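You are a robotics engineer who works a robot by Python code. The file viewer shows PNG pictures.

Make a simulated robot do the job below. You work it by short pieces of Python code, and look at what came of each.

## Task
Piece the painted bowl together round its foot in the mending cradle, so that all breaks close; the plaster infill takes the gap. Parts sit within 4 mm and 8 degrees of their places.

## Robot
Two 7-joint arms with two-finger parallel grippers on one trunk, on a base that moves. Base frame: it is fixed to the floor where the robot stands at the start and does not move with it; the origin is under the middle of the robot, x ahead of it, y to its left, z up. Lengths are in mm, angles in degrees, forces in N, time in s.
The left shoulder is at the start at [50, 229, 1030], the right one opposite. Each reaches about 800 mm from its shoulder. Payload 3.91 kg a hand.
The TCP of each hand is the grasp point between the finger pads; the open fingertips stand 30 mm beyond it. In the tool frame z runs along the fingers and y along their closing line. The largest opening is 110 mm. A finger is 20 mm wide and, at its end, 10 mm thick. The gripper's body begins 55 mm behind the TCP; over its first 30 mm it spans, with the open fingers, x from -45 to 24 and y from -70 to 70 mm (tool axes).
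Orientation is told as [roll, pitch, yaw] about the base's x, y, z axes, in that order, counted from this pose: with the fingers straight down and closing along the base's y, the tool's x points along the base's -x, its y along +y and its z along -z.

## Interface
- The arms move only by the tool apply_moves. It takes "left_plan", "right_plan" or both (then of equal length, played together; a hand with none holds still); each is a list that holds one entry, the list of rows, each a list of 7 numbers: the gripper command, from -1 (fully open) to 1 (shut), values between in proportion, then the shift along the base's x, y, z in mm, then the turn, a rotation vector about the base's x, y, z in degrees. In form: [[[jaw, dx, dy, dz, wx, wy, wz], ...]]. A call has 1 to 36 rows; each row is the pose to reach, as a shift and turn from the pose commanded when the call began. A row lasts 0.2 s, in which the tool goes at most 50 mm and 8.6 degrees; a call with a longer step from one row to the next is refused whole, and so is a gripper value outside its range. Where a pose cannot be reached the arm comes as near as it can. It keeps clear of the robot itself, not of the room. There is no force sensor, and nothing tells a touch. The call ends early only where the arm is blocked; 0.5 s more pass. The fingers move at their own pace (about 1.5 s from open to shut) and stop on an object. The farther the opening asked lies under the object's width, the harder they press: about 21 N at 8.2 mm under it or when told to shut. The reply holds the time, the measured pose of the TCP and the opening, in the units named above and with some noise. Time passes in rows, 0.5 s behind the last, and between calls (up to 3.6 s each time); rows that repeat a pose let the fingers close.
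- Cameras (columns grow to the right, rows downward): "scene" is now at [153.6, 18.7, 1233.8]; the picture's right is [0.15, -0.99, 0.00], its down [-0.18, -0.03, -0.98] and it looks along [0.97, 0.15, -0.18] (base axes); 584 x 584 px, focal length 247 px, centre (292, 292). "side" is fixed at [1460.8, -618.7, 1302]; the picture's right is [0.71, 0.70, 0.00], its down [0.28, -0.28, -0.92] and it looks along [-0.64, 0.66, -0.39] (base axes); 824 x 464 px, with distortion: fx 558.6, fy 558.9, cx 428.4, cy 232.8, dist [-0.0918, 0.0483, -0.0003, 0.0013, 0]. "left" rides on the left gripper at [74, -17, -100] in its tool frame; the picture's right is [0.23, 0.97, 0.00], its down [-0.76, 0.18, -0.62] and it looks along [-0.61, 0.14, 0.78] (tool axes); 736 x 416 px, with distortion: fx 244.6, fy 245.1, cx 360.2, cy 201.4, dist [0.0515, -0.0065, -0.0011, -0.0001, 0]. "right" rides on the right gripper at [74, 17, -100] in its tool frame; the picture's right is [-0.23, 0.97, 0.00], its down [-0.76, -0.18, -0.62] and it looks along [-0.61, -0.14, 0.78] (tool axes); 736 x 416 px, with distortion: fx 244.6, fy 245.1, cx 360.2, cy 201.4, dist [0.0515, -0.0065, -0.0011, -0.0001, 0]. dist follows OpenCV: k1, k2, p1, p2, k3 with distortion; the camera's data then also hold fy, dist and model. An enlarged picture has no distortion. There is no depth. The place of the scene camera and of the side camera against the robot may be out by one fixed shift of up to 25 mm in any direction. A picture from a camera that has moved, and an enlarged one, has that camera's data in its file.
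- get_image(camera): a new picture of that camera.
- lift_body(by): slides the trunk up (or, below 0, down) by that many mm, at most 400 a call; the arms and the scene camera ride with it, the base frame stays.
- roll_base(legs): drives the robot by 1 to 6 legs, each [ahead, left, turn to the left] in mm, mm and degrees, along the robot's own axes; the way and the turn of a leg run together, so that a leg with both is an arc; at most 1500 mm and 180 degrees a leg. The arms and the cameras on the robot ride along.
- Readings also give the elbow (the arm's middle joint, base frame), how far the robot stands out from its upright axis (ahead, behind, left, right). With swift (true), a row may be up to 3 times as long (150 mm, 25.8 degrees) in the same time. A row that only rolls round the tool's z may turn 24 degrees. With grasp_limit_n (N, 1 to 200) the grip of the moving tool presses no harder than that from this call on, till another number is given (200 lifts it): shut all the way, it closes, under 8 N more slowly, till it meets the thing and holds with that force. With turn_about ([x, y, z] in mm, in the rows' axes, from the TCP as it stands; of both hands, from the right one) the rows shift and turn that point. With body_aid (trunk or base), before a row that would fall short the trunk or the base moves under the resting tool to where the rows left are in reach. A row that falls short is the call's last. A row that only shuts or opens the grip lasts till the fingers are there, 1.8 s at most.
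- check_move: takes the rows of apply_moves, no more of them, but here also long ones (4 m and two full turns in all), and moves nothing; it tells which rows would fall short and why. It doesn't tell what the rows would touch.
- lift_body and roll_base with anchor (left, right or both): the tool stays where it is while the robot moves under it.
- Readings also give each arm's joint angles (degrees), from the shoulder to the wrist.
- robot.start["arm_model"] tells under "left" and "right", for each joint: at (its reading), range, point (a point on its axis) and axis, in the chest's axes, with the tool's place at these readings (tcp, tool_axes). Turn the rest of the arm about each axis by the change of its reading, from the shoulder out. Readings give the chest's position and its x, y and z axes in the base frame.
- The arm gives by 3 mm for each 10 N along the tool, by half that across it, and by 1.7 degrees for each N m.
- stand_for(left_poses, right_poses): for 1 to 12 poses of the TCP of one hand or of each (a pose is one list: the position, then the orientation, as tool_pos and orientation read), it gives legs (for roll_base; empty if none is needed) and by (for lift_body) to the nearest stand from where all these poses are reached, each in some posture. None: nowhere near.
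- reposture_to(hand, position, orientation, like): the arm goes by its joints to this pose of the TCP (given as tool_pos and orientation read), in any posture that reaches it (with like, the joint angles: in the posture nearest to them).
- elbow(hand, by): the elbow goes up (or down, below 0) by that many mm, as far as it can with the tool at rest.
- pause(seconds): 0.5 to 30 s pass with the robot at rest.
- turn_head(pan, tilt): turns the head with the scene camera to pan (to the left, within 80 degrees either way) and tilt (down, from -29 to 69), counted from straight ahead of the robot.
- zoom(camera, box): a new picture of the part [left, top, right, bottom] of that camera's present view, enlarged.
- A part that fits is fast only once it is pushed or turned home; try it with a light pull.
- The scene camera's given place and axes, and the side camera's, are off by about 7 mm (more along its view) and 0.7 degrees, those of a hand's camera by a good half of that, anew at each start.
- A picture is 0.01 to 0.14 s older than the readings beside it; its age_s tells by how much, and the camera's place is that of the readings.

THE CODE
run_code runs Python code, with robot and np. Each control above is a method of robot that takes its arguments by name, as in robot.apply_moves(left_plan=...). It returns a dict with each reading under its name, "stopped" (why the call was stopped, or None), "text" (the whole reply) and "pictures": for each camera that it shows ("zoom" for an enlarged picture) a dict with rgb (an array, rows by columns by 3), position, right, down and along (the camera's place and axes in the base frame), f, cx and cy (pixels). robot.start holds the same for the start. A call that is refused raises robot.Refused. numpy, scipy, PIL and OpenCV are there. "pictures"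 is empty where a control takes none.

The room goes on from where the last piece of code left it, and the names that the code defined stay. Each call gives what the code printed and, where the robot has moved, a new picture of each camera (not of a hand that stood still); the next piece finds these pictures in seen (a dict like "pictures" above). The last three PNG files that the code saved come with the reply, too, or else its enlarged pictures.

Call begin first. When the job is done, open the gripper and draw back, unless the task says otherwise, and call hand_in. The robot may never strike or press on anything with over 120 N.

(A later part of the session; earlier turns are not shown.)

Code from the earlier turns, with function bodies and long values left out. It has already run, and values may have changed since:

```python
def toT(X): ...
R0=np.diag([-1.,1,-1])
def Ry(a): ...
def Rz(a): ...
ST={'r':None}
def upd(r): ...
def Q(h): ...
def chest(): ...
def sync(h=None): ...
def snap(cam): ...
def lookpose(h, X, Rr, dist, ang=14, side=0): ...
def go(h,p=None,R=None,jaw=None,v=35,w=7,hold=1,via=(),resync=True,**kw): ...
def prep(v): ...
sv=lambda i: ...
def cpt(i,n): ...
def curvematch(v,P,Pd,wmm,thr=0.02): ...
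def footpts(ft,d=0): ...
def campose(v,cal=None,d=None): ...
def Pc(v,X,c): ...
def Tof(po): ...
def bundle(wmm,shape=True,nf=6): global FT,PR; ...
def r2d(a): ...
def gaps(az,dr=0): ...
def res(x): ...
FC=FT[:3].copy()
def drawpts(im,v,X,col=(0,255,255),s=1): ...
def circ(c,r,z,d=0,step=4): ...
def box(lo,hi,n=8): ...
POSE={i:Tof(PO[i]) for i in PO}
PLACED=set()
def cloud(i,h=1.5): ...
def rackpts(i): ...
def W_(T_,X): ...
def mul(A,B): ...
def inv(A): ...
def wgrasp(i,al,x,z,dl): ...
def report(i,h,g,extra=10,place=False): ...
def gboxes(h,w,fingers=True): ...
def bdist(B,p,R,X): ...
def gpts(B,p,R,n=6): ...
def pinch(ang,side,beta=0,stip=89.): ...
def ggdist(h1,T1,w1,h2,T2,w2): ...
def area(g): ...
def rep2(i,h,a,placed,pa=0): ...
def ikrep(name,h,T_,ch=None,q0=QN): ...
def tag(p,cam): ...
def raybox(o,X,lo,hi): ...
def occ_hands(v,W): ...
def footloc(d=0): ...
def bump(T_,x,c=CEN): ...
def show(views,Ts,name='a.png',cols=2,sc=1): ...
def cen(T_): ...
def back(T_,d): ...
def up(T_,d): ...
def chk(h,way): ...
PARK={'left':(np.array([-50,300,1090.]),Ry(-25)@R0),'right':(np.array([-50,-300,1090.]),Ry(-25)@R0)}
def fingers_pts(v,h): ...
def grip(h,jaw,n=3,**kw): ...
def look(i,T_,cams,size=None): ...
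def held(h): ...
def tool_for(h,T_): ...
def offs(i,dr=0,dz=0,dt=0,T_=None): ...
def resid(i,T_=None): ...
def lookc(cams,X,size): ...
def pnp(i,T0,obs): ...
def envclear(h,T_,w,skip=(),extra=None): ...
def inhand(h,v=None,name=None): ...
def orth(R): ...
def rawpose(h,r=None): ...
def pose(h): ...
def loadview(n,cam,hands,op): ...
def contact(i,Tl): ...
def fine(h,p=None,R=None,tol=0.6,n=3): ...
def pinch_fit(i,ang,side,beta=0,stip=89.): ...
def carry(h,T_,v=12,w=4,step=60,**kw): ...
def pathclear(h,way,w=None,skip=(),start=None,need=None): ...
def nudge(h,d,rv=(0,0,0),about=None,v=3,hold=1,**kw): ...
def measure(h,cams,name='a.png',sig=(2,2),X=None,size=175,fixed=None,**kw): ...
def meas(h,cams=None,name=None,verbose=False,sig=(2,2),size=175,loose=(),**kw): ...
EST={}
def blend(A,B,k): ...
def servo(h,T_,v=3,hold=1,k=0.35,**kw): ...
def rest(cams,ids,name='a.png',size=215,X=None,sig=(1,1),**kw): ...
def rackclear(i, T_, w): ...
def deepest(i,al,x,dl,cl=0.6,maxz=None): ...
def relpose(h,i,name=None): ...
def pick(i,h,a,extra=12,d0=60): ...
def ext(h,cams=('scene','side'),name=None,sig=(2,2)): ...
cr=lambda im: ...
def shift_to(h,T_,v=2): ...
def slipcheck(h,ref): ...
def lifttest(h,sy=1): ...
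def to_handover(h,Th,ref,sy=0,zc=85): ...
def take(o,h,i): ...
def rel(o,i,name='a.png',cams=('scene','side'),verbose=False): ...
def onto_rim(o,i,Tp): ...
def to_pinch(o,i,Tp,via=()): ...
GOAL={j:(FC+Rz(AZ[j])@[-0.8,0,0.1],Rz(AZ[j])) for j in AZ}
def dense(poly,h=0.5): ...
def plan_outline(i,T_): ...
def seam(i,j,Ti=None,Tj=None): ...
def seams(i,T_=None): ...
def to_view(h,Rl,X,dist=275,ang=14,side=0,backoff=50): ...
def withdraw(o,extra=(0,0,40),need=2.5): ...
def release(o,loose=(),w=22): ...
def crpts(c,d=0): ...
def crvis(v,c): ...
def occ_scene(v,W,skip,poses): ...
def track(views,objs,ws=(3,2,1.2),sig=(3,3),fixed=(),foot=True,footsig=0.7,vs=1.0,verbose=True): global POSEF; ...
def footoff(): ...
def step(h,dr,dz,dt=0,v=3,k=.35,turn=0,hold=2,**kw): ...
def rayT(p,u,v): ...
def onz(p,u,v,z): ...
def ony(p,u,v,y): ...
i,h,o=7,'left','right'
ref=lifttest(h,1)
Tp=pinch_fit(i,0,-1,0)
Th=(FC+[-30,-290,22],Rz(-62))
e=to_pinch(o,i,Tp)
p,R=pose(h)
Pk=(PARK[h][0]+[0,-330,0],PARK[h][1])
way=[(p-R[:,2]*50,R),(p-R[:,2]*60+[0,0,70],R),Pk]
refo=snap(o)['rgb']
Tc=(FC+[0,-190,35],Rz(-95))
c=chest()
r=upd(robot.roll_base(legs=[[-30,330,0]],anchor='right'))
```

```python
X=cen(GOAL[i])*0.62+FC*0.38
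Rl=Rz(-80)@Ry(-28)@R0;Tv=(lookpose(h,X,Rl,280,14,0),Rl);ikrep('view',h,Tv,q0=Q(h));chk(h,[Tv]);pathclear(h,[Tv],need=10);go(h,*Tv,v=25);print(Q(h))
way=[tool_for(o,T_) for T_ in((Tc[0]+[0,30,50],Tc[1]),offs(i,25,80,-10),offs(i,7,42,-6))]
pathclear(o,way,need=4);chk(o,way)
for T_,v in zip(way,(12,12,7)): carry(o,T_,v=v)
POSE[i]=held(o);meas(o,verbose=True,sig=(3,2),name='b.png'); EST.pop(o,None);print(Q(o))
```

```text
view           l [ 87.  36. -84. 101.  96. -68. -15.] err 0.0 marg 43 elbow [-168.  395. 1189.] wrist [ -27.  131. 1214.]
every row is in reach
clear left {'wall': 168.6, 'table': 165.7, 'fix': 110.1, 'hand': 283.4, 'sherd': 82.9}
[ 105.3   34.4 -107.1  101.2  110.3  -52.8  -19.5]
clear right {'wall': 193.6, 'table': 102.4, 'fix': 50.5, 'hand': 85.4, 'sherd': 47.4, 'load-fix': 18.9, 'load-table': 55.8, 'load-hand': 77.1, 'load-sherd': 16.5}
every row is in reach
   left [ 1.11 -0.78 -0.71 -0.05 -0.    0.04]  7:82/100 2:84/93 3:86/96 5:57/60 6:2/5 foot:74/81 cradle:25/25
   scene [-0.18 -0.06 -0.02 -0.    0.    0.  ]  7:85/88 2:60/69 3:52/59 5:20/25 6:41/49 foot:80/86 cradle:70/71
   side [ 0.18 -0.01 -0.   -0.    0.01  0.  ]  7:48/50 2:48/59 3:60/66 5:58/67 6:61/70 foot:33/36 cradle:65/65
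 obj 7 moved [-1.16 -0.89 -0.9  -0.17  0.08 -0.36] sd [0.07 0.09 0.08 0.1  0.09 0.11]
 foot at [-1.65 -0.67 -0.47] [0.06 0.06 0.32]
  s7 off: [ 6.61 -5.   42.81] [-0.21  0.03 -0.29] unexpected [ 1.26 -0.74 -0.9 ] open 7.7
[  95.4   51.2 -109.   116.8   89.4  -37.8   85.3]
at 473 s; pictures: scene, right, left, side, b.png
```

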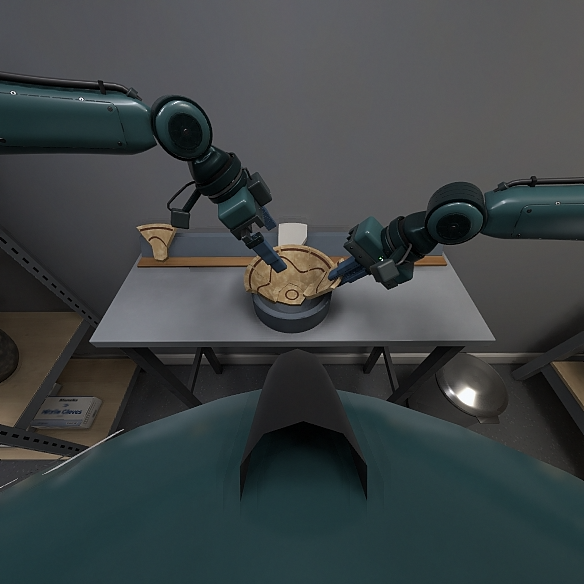

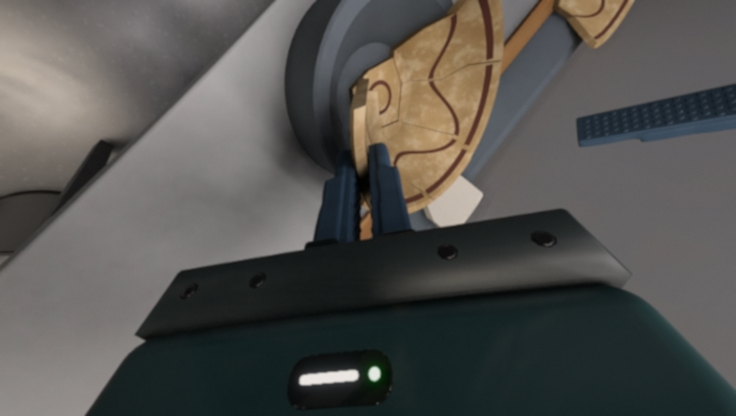

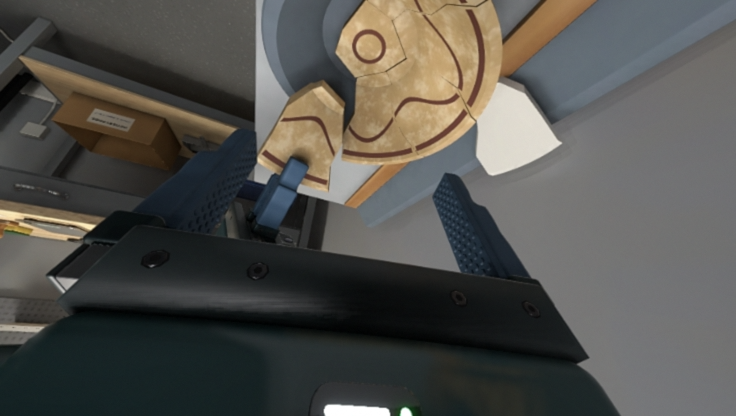

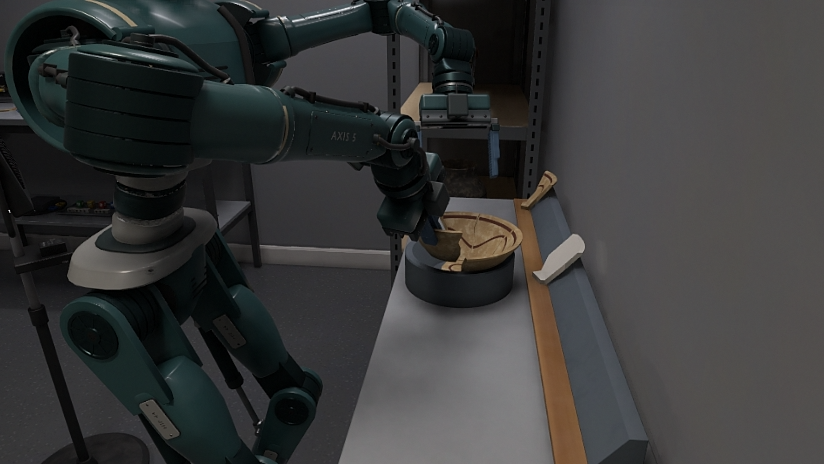

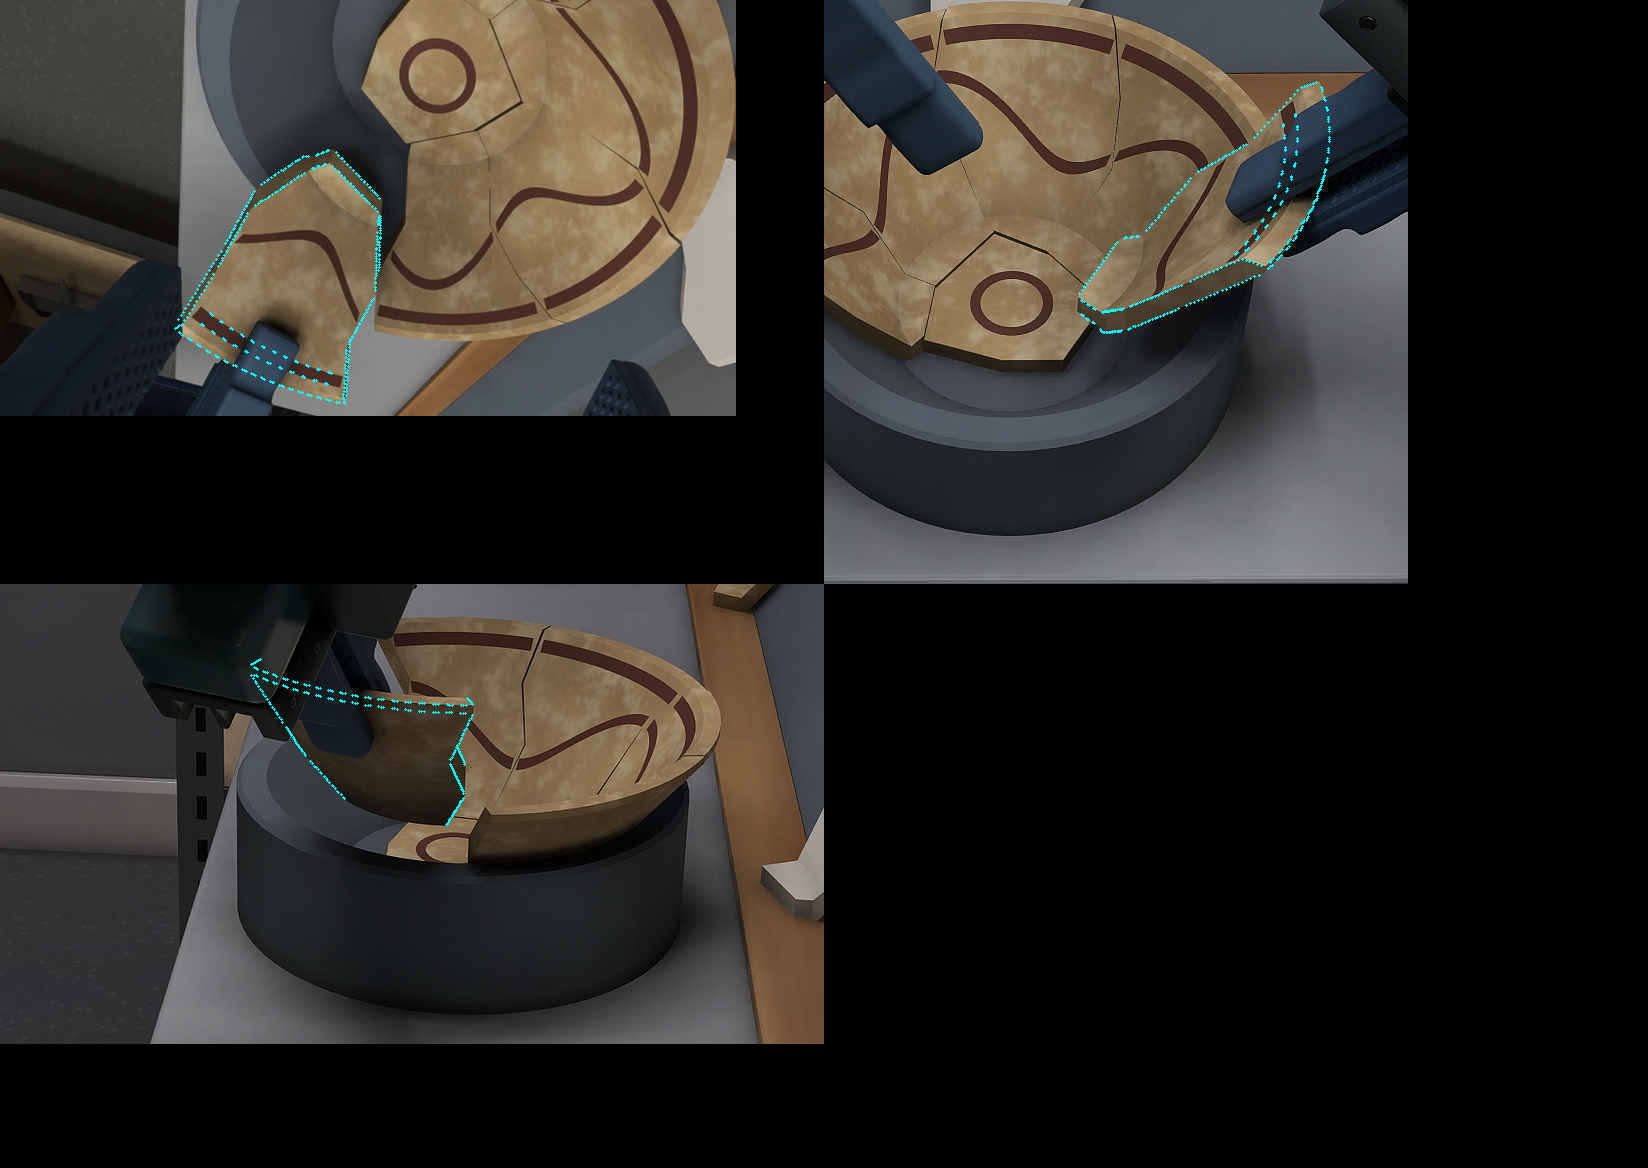

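```python
pathclear(o,[tool_for(o,offs(i,5.5,18,-4))],need=2)
step(o,5.5,18,-4,v=5,k=.5)
step(o,4.5,9,-3,k=.5,loose=[3])
step(o,3.0,4.5,-2,k=.5,loose=[3])
```

```text
clear right {'wall': 231.3, 'table': 81.4, 'fix': 27.4, 'hand': 75.8, 'sherd': 35.6, 'load-fix': 6.1, 'load-table': 34.1, 'load-sherd': 4.9, 'load-hand': 93.0}
  s7 off: [ 5.91 -3.6  17.48] [-0.2   0.12 -0.31] unexpected [ 0.41  0.4  -0.52] open 7.7
        gap to 3 [6.57 7.36 4.25 7.24] foot [-1.67 -0.67 -0.46]
   sherd 3 moved [ 0.05 -0.08 -0.2 ] now [-0.    0.19 -0.3 ] [0.4  0.65 0.06]
  s7 off: [ 4.99 -2.32  8.  ] [ 0.27  0.21 -0.17] unexpected [ 0.49  0.68 -1.  ] open 7.7
        gap to 3 [4.96 5.74 2.97 5.71] foot [-1.68 -0.68 -0.47]
   sherd 3 moved [-0.06  0.02  0.03] now [-0.05  0.15 -0.27] [0.39 0.68 0.01]
  s7 off: [ 3.  -1.2  4.5] [ 0.25  0.14 -0.05] unexpected [-0.   0.8  0. ] open 7.7
        gap to 3 [2.98 3.51 1.7  3.39] foot [-1.67 -0.65 -0.45]
at 476 s; pictures: scene, right, side, 1651_zoom.png, 1653_zoom.png, 1655_zoom.png
```

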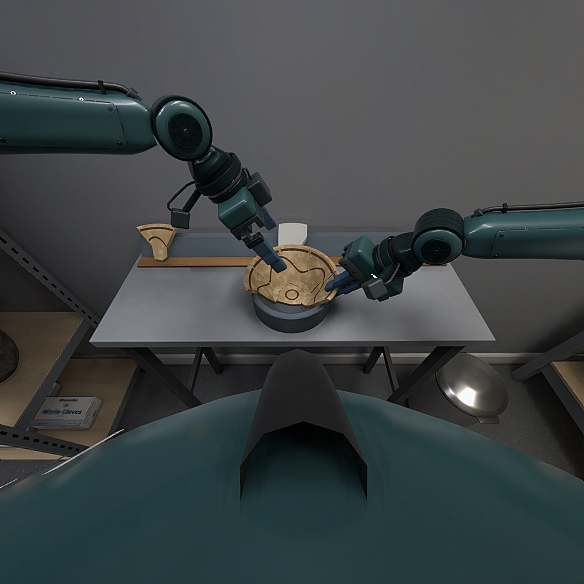

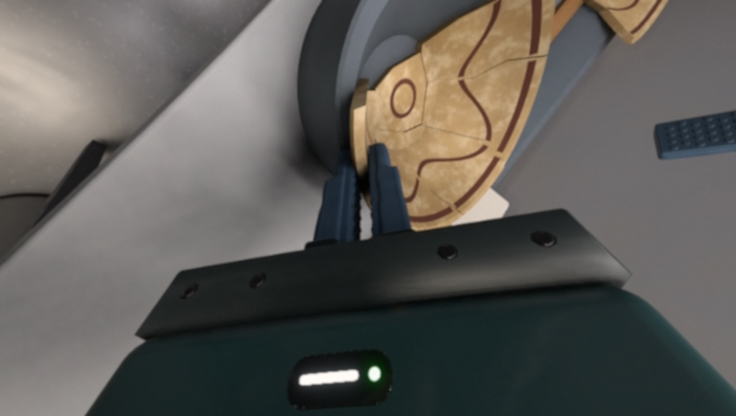

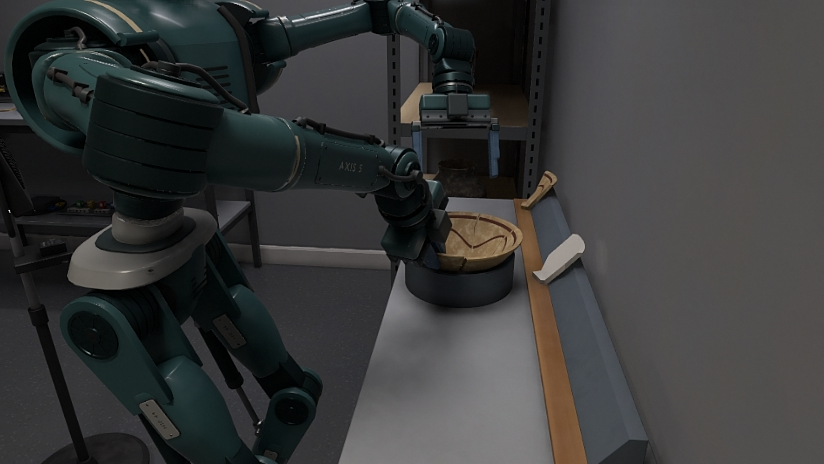

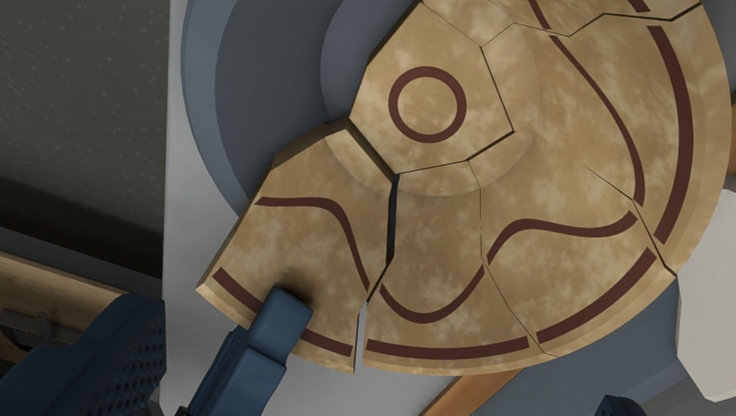

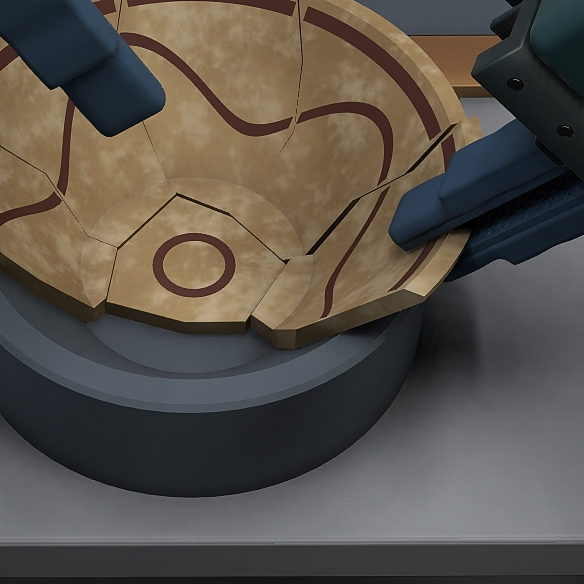

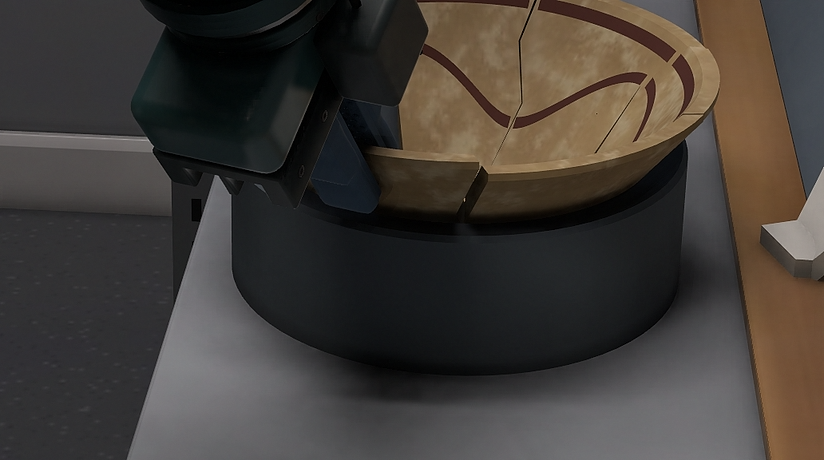

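```python
step(o,1.5,2.2,-0.9,loose=[3])
step(o,0.5,0.9,-0.2,loose=[3])
```

```text
sherd 3 moved [0.   0.03 0.05] now [-0.08  0.17 -0.23] [0.35 0.72 0.01]
  s7 off: [ 1.48 -0.85  2.03] [-0.22  0.22  0.32] unexpected [-0.02  0.05 -0.17] open 7.7
        gap to 3 [2.16 2.23 1.3  1.8 ] foot [-1.68 -0.68 -0.32]
   sherd 3 moved [-0.01 -0.14 -0.08] now [ 0.04  0.09 -0.31] [ 0.34  0.56 -0.06]
  s7 off: [1.09 0.13 1.12] [-0.06  0.02  0.41] unexpected [0.59 0.33 0.22] open 7.7
        gap to 3 [1.15 1.24 0.31 0.66] foot [-1.47 -0.48  0.01]
at 478 s; pictures: scene, right, side, 1670_zoom.png, 1672_zoom.png, 1674_zoom.png
```

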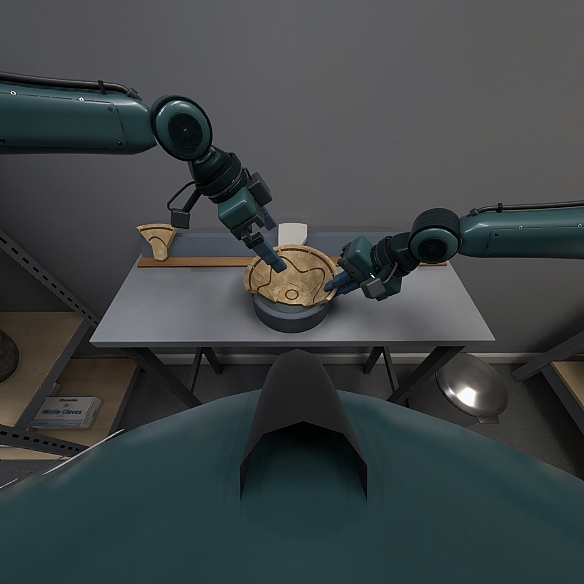

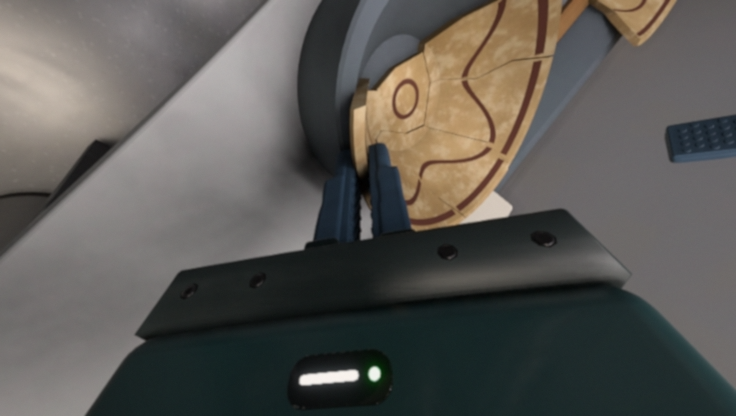

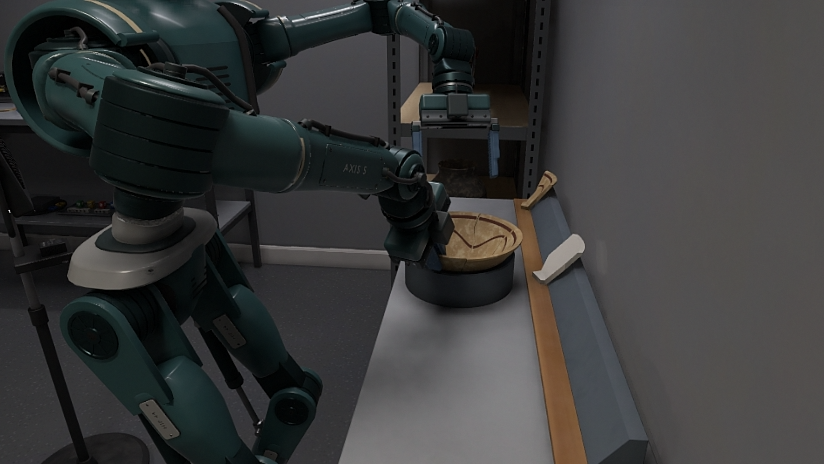

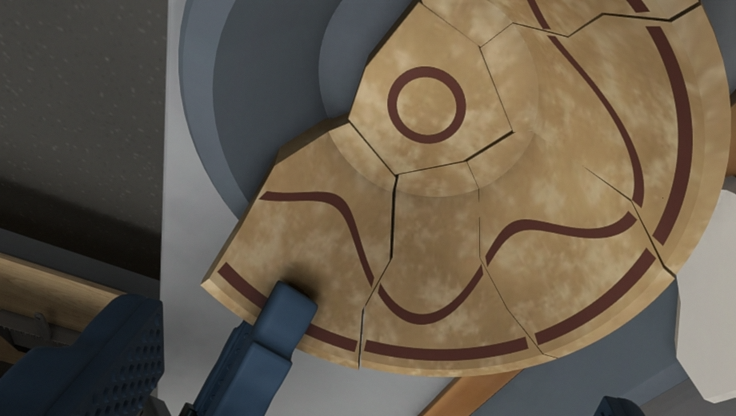

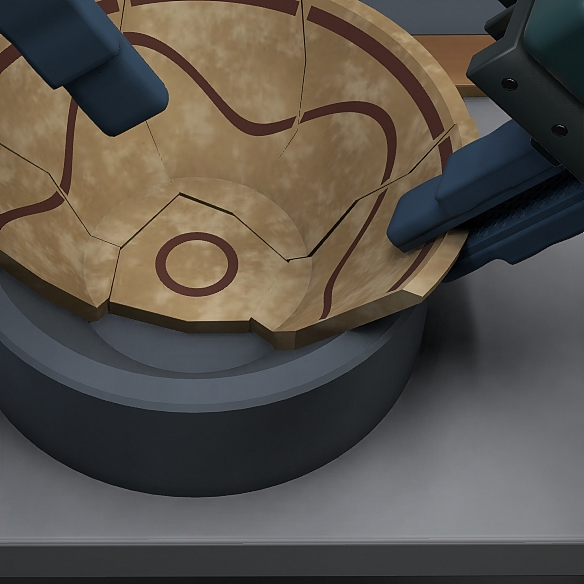

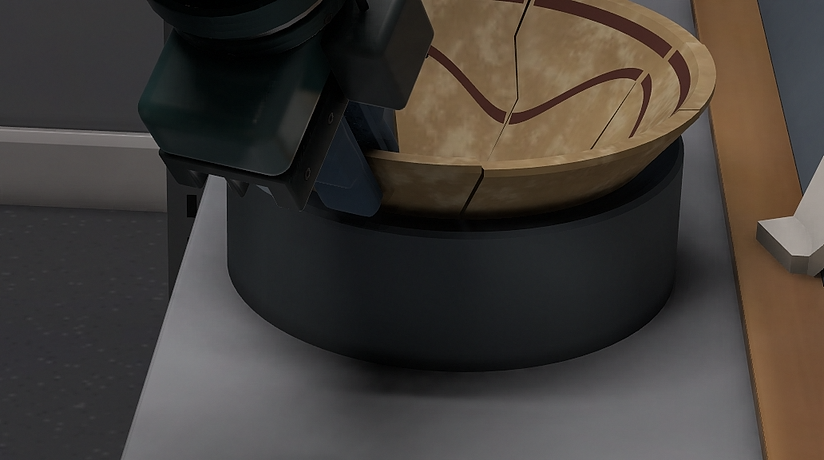

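```python
step(o,0.2,0.5,0.1,loose=[3,2,5,6])
```

```text
sherd 3 moved [ 0.06  0.08 -0.02] now [-0.    0.18 -0.33] [ 0.38  0.55 -0.04]
   sherd 2 moved [ 0.07 -0.1  -0.17] now [-0.05 -0.12  0.28] [-0.28  0.33 -0.77]
   sherd 5 moved [0.01 0.3  0.32] now [ 0.06 -0.06 -0.44] [ 0.16  0.53 -0.02]
   sherd 6 moved [ 0.47  0.3  -0.28] now [ 0.   -0.49 -0.64] [-0.05  0.99 -0.74]
  s7 off: [ 0.46 -0.11  0.26] [ 0.09 -0.09  0.09] unexpected [ 0.26 -0.21 -0.24] open 7.7
        gap to 3 [0.96 1.04 0.52 0.69] foot [-1.11  0.04  0.08]
at 478 s; pictures: scene, side, 1679_zoom.png, 1681_zoom.png, 1683_zoom.png
```

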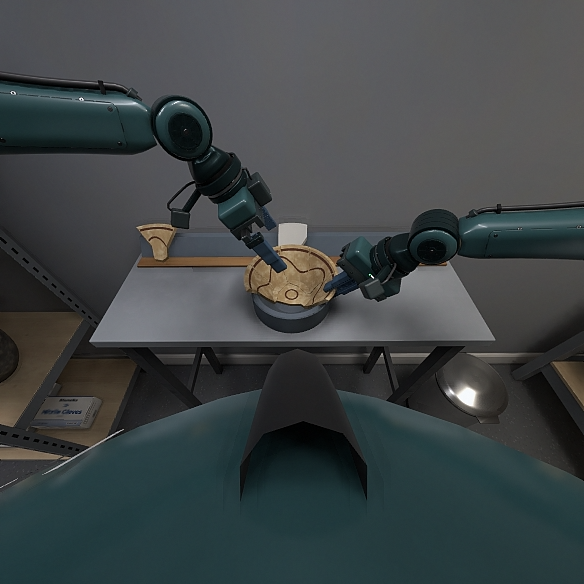

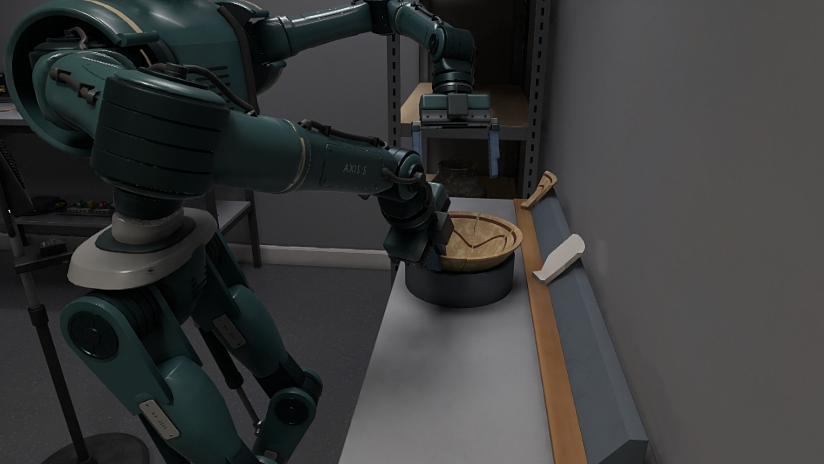

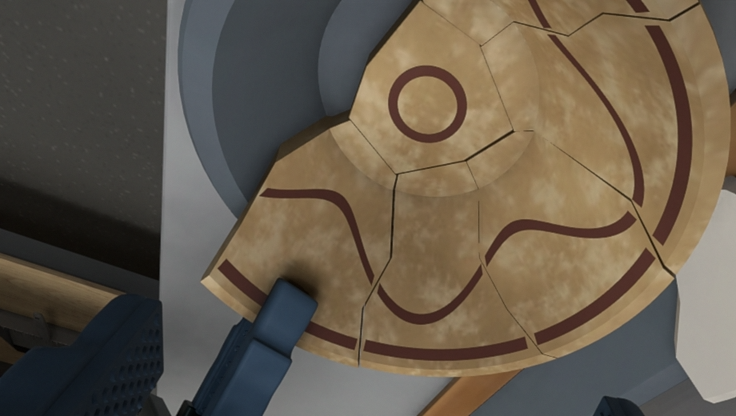

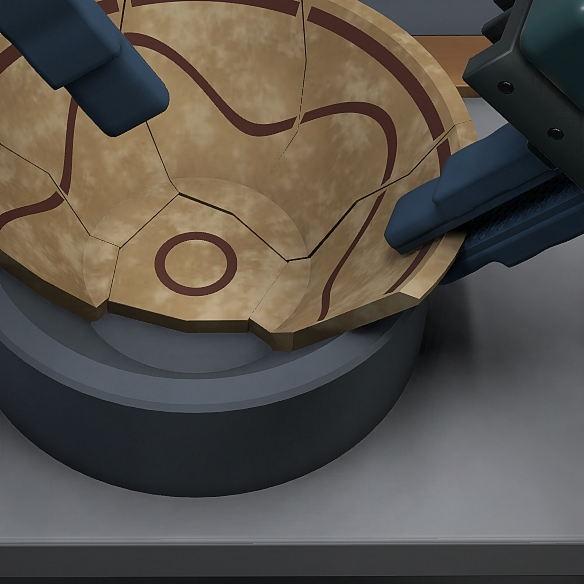

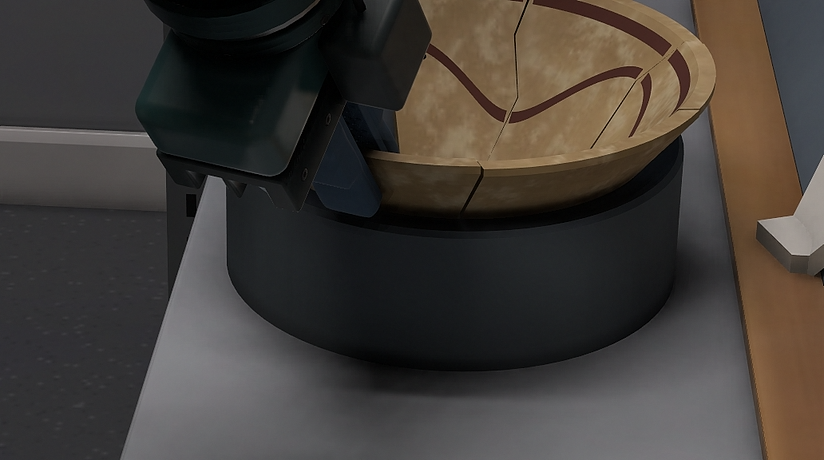

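```python
step(o,0.15,0.3,0.75,loose=[3,2])
```

```text
sherd 3 moved [-0.03 -0.   -0.01] now [-0.01  0.15 -0.34] [ 0.4   0.54 -0.07]
   sherd 2 moved [-0.14  0.22  0.2 ] now [-0.22  0.08  0.48] [-0.05  0.47 -0.41]
  s7 off: [ 0.14 -0.14  0.34] [0.18 0.36 0.33] unexpected [-0.01 -0.89  0.04] open 7.7
        gap to 3 [0.73 0.68 0.52 0.46] foot [-1.1   0.1  -0.08]
at 479 s; pictures: scene, side, 1687_zoom.png, 1689_zoom.png, 1691_zoom.png
```

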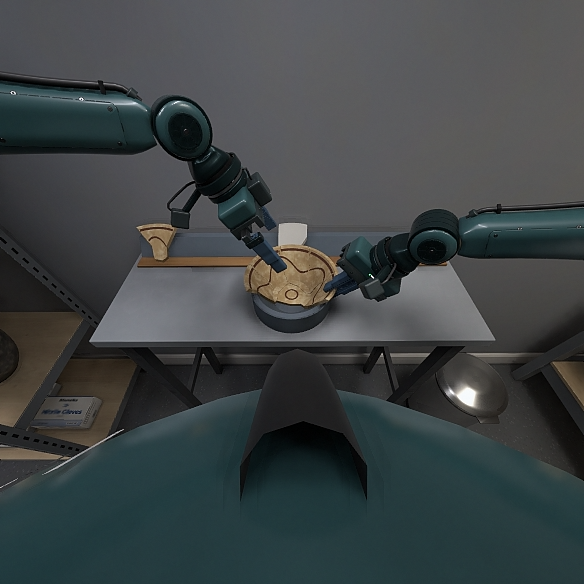

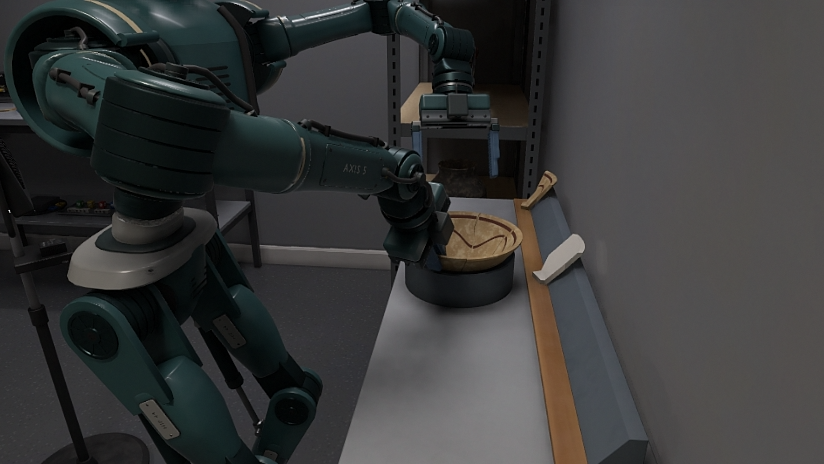

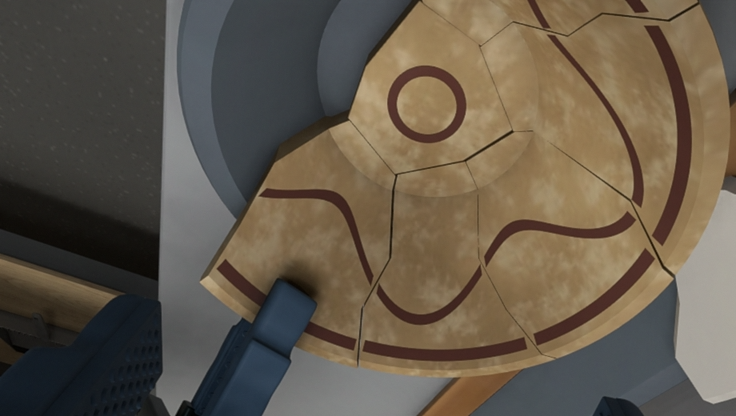

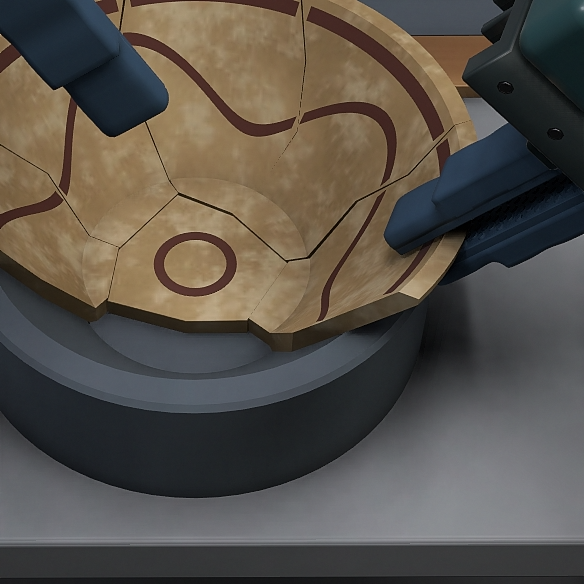

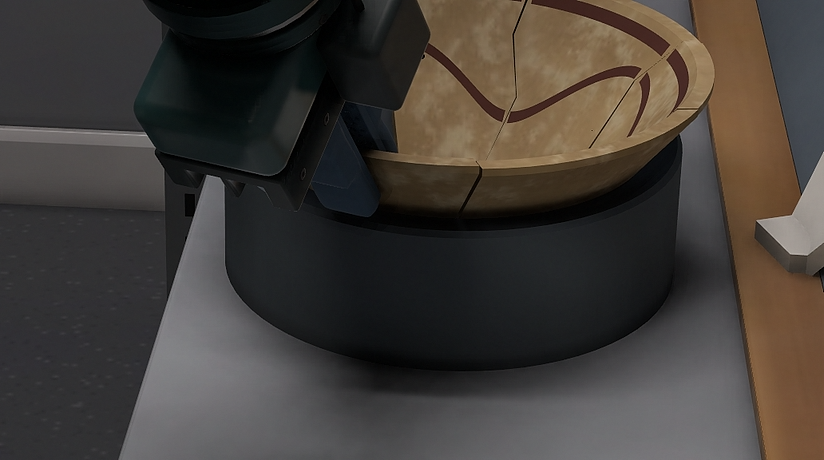

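```python
step(o,0.15,0.3,1.1,loose=[3,2])
```

```text
sherd 3 moved [-0.21 -0.09  0.08] now [-0.05 -0.07 -0.26] [ 0.37  0.72 -0.28]
   sherd 2 moved [ 0.   -0.05 -0.  ] now [-0.21  0.03  0.48] [-0.09  0.5  -0.31]
  s7 off: [0.34 0.18 0.03] [-0.03  0.07  0.08] unexpected [ 0.19 -0.92 -0.27] open 7.7
        gap to 3 [ 0.47  0.56 -0.05  0.1 ] foot [-0.89  0.19  0.1 ]
at 480 s; pictures: scene, side, 1697_zoom.png, 1699_zoom.png, 1701_zoom.png
```

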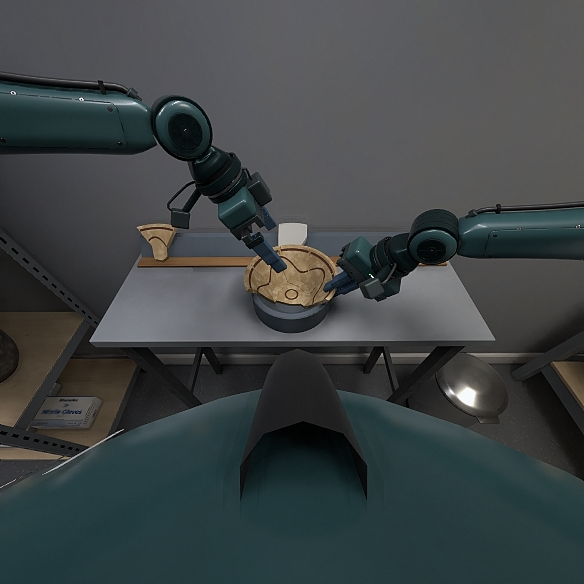

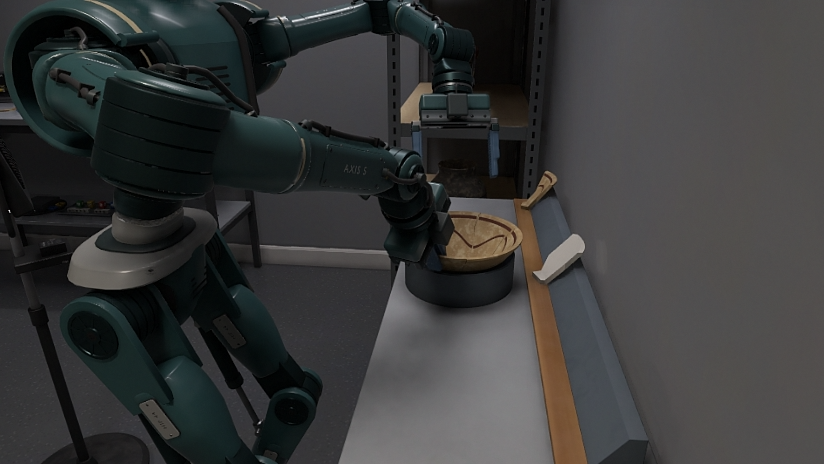

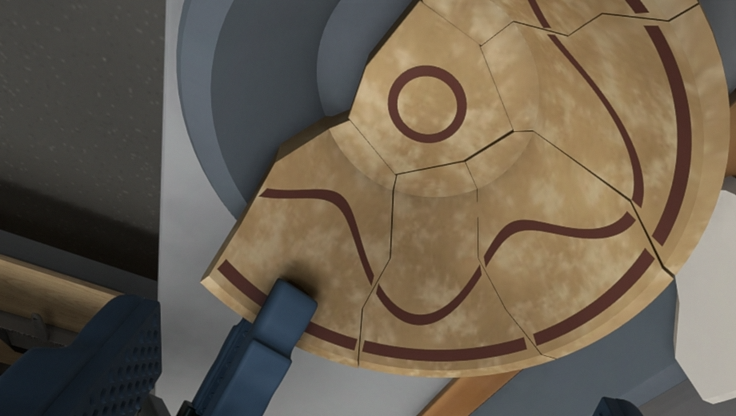

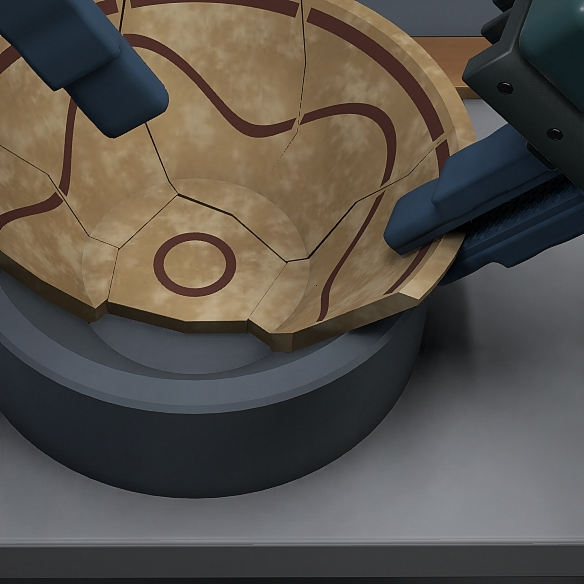

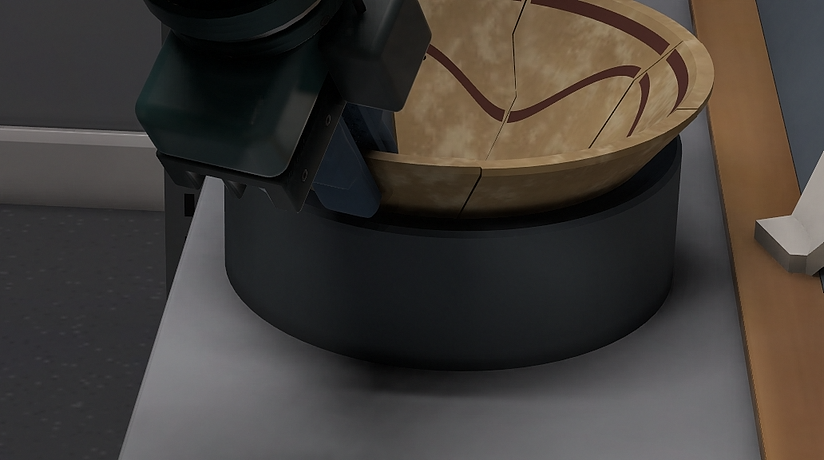

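```python
step(o,0.1,0.3,1.0,loose=[3,2])
release(o,loose=[3]); withdraw(o,(-10,-30,40)); vs=rest(['left','scene','side'],[7,3,2,5,6],size=235); print(footoff(),PLACED)
for a_,b_ in((7,3),(3,2),(2,5),(5,6)): print(a_,b_,seam(a_,b_))
```

```text
sherd 3 moved [-0.13 -0.03  0.01] now [-0.09 -0.2  -0.24] [ 0.34  0.75 -0.3 ]
   sherd 2 moved [-0.02  0.03  0.01] now [-0.23  0.06  0.49] [-0.05  0.49 -0.27]
  s7 off: [ 0.38  0.18 -0.02] [-0.06  0.01  0.02] unexpected [ 0.28 -0.82 -0.32] open 7.7
        gap to 3 [ 0.36  0.48 -0.17  0.01] foot [-0.88  0.18  0.26]
   sherd 3 moved [-0.14  0.09  0.11] now [-0.24 -0.27 -0.14] [ 0.27  1.   -0.23]
  s7 off: [ 0.39  0.22 -0.05] [0.07 0.01 0.22] unexpected [ 0.01  0.04 -0.03] open 21.6
        gap to 3 [ 0.12  0.28 -0.31 -0.12]
clear right {'wall': 229.2, 'table': 65.1, 'fix': 18.2, 'hand': 77.7, 'sherd': 6.2}
   left [-0.11 -0.71  0.32  0.01 -0.06  0.04]  7:71/104 3:73/96 2:63/99 5:72/77 6:20/31 foot:65/86 cradle:18/18
   scene [-0.04 -0.07 -0.15 -0.    0.    0.01]  7:100/110 3:68/90 2:72/80 5:41/43 6:112/124 foot:79/86 cradle:64/64
   side [ 0.15  0.01 -0.03 -0.    0.01  0.  ]  7:53/56 3:48/57 2:49/53 5:57/65 6:76/93 cradle:59/59
 obj 7 moved [-0.07  0.16  0.01  0.08  0.   -0.2 ] sd [0.09 0.12 0.09 0.12 0.09 0.13]
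 obj 3 moved [-0.2  -0.02  0.11  0.11  0.02 -0.09] sd [0.1  0.13 0.11 0.16 0.13 0.11]
 obj 2 moved [-0.14  0.05  0.11  0.01  0.13  0.01] sd [0.11 0.12 0.11 0.14 0.18 0.16]
 obj 5 moved [ 0.1   0.26  0.04  0.37 -0.42  0.22] sd [0.11 0.12 0.09 0.11 0.15 0.12]
 obj 6 moved [-0.25  0.05  0.55  0.71 -0.35  0.45] sd [0.1  0.11 0.09 0.12 0.12 0.13]
 foot at [-0.84  0.32  0.46] [0.08 0.12 0.34]
s7 at rest [ 0.26  0.09 -0.04] [0.04 0.08 0.02]
s3 at rest [-0.33 -0.45 -0.03] [ 0.31  1.1  -0.32]
s2 at rest [-0.38  0.1   0.59] [-0.05  0.62 -0.26]
s5 at rest [ 0.32  0.05 -0.4 ] [ 0.13 -0.03  0.2 ]
s6 at rest [ 0.06 -0.24 -0.1 ] [-0.42  0.29 -0.29]
[-0.84  0.32  0.46] {2, 3, 5, 6, 7}
7 3 [-0.08  0.12 -0.42 -0.21]
3 2 [-0.05  0.11  0.62  1.17]
2 5 [-0.21 -0.08  0.23  0.74]
5 6 [0.06 0.03 0.26 0.33]
at 485 s; pictures: scene, right, side, a.png
```

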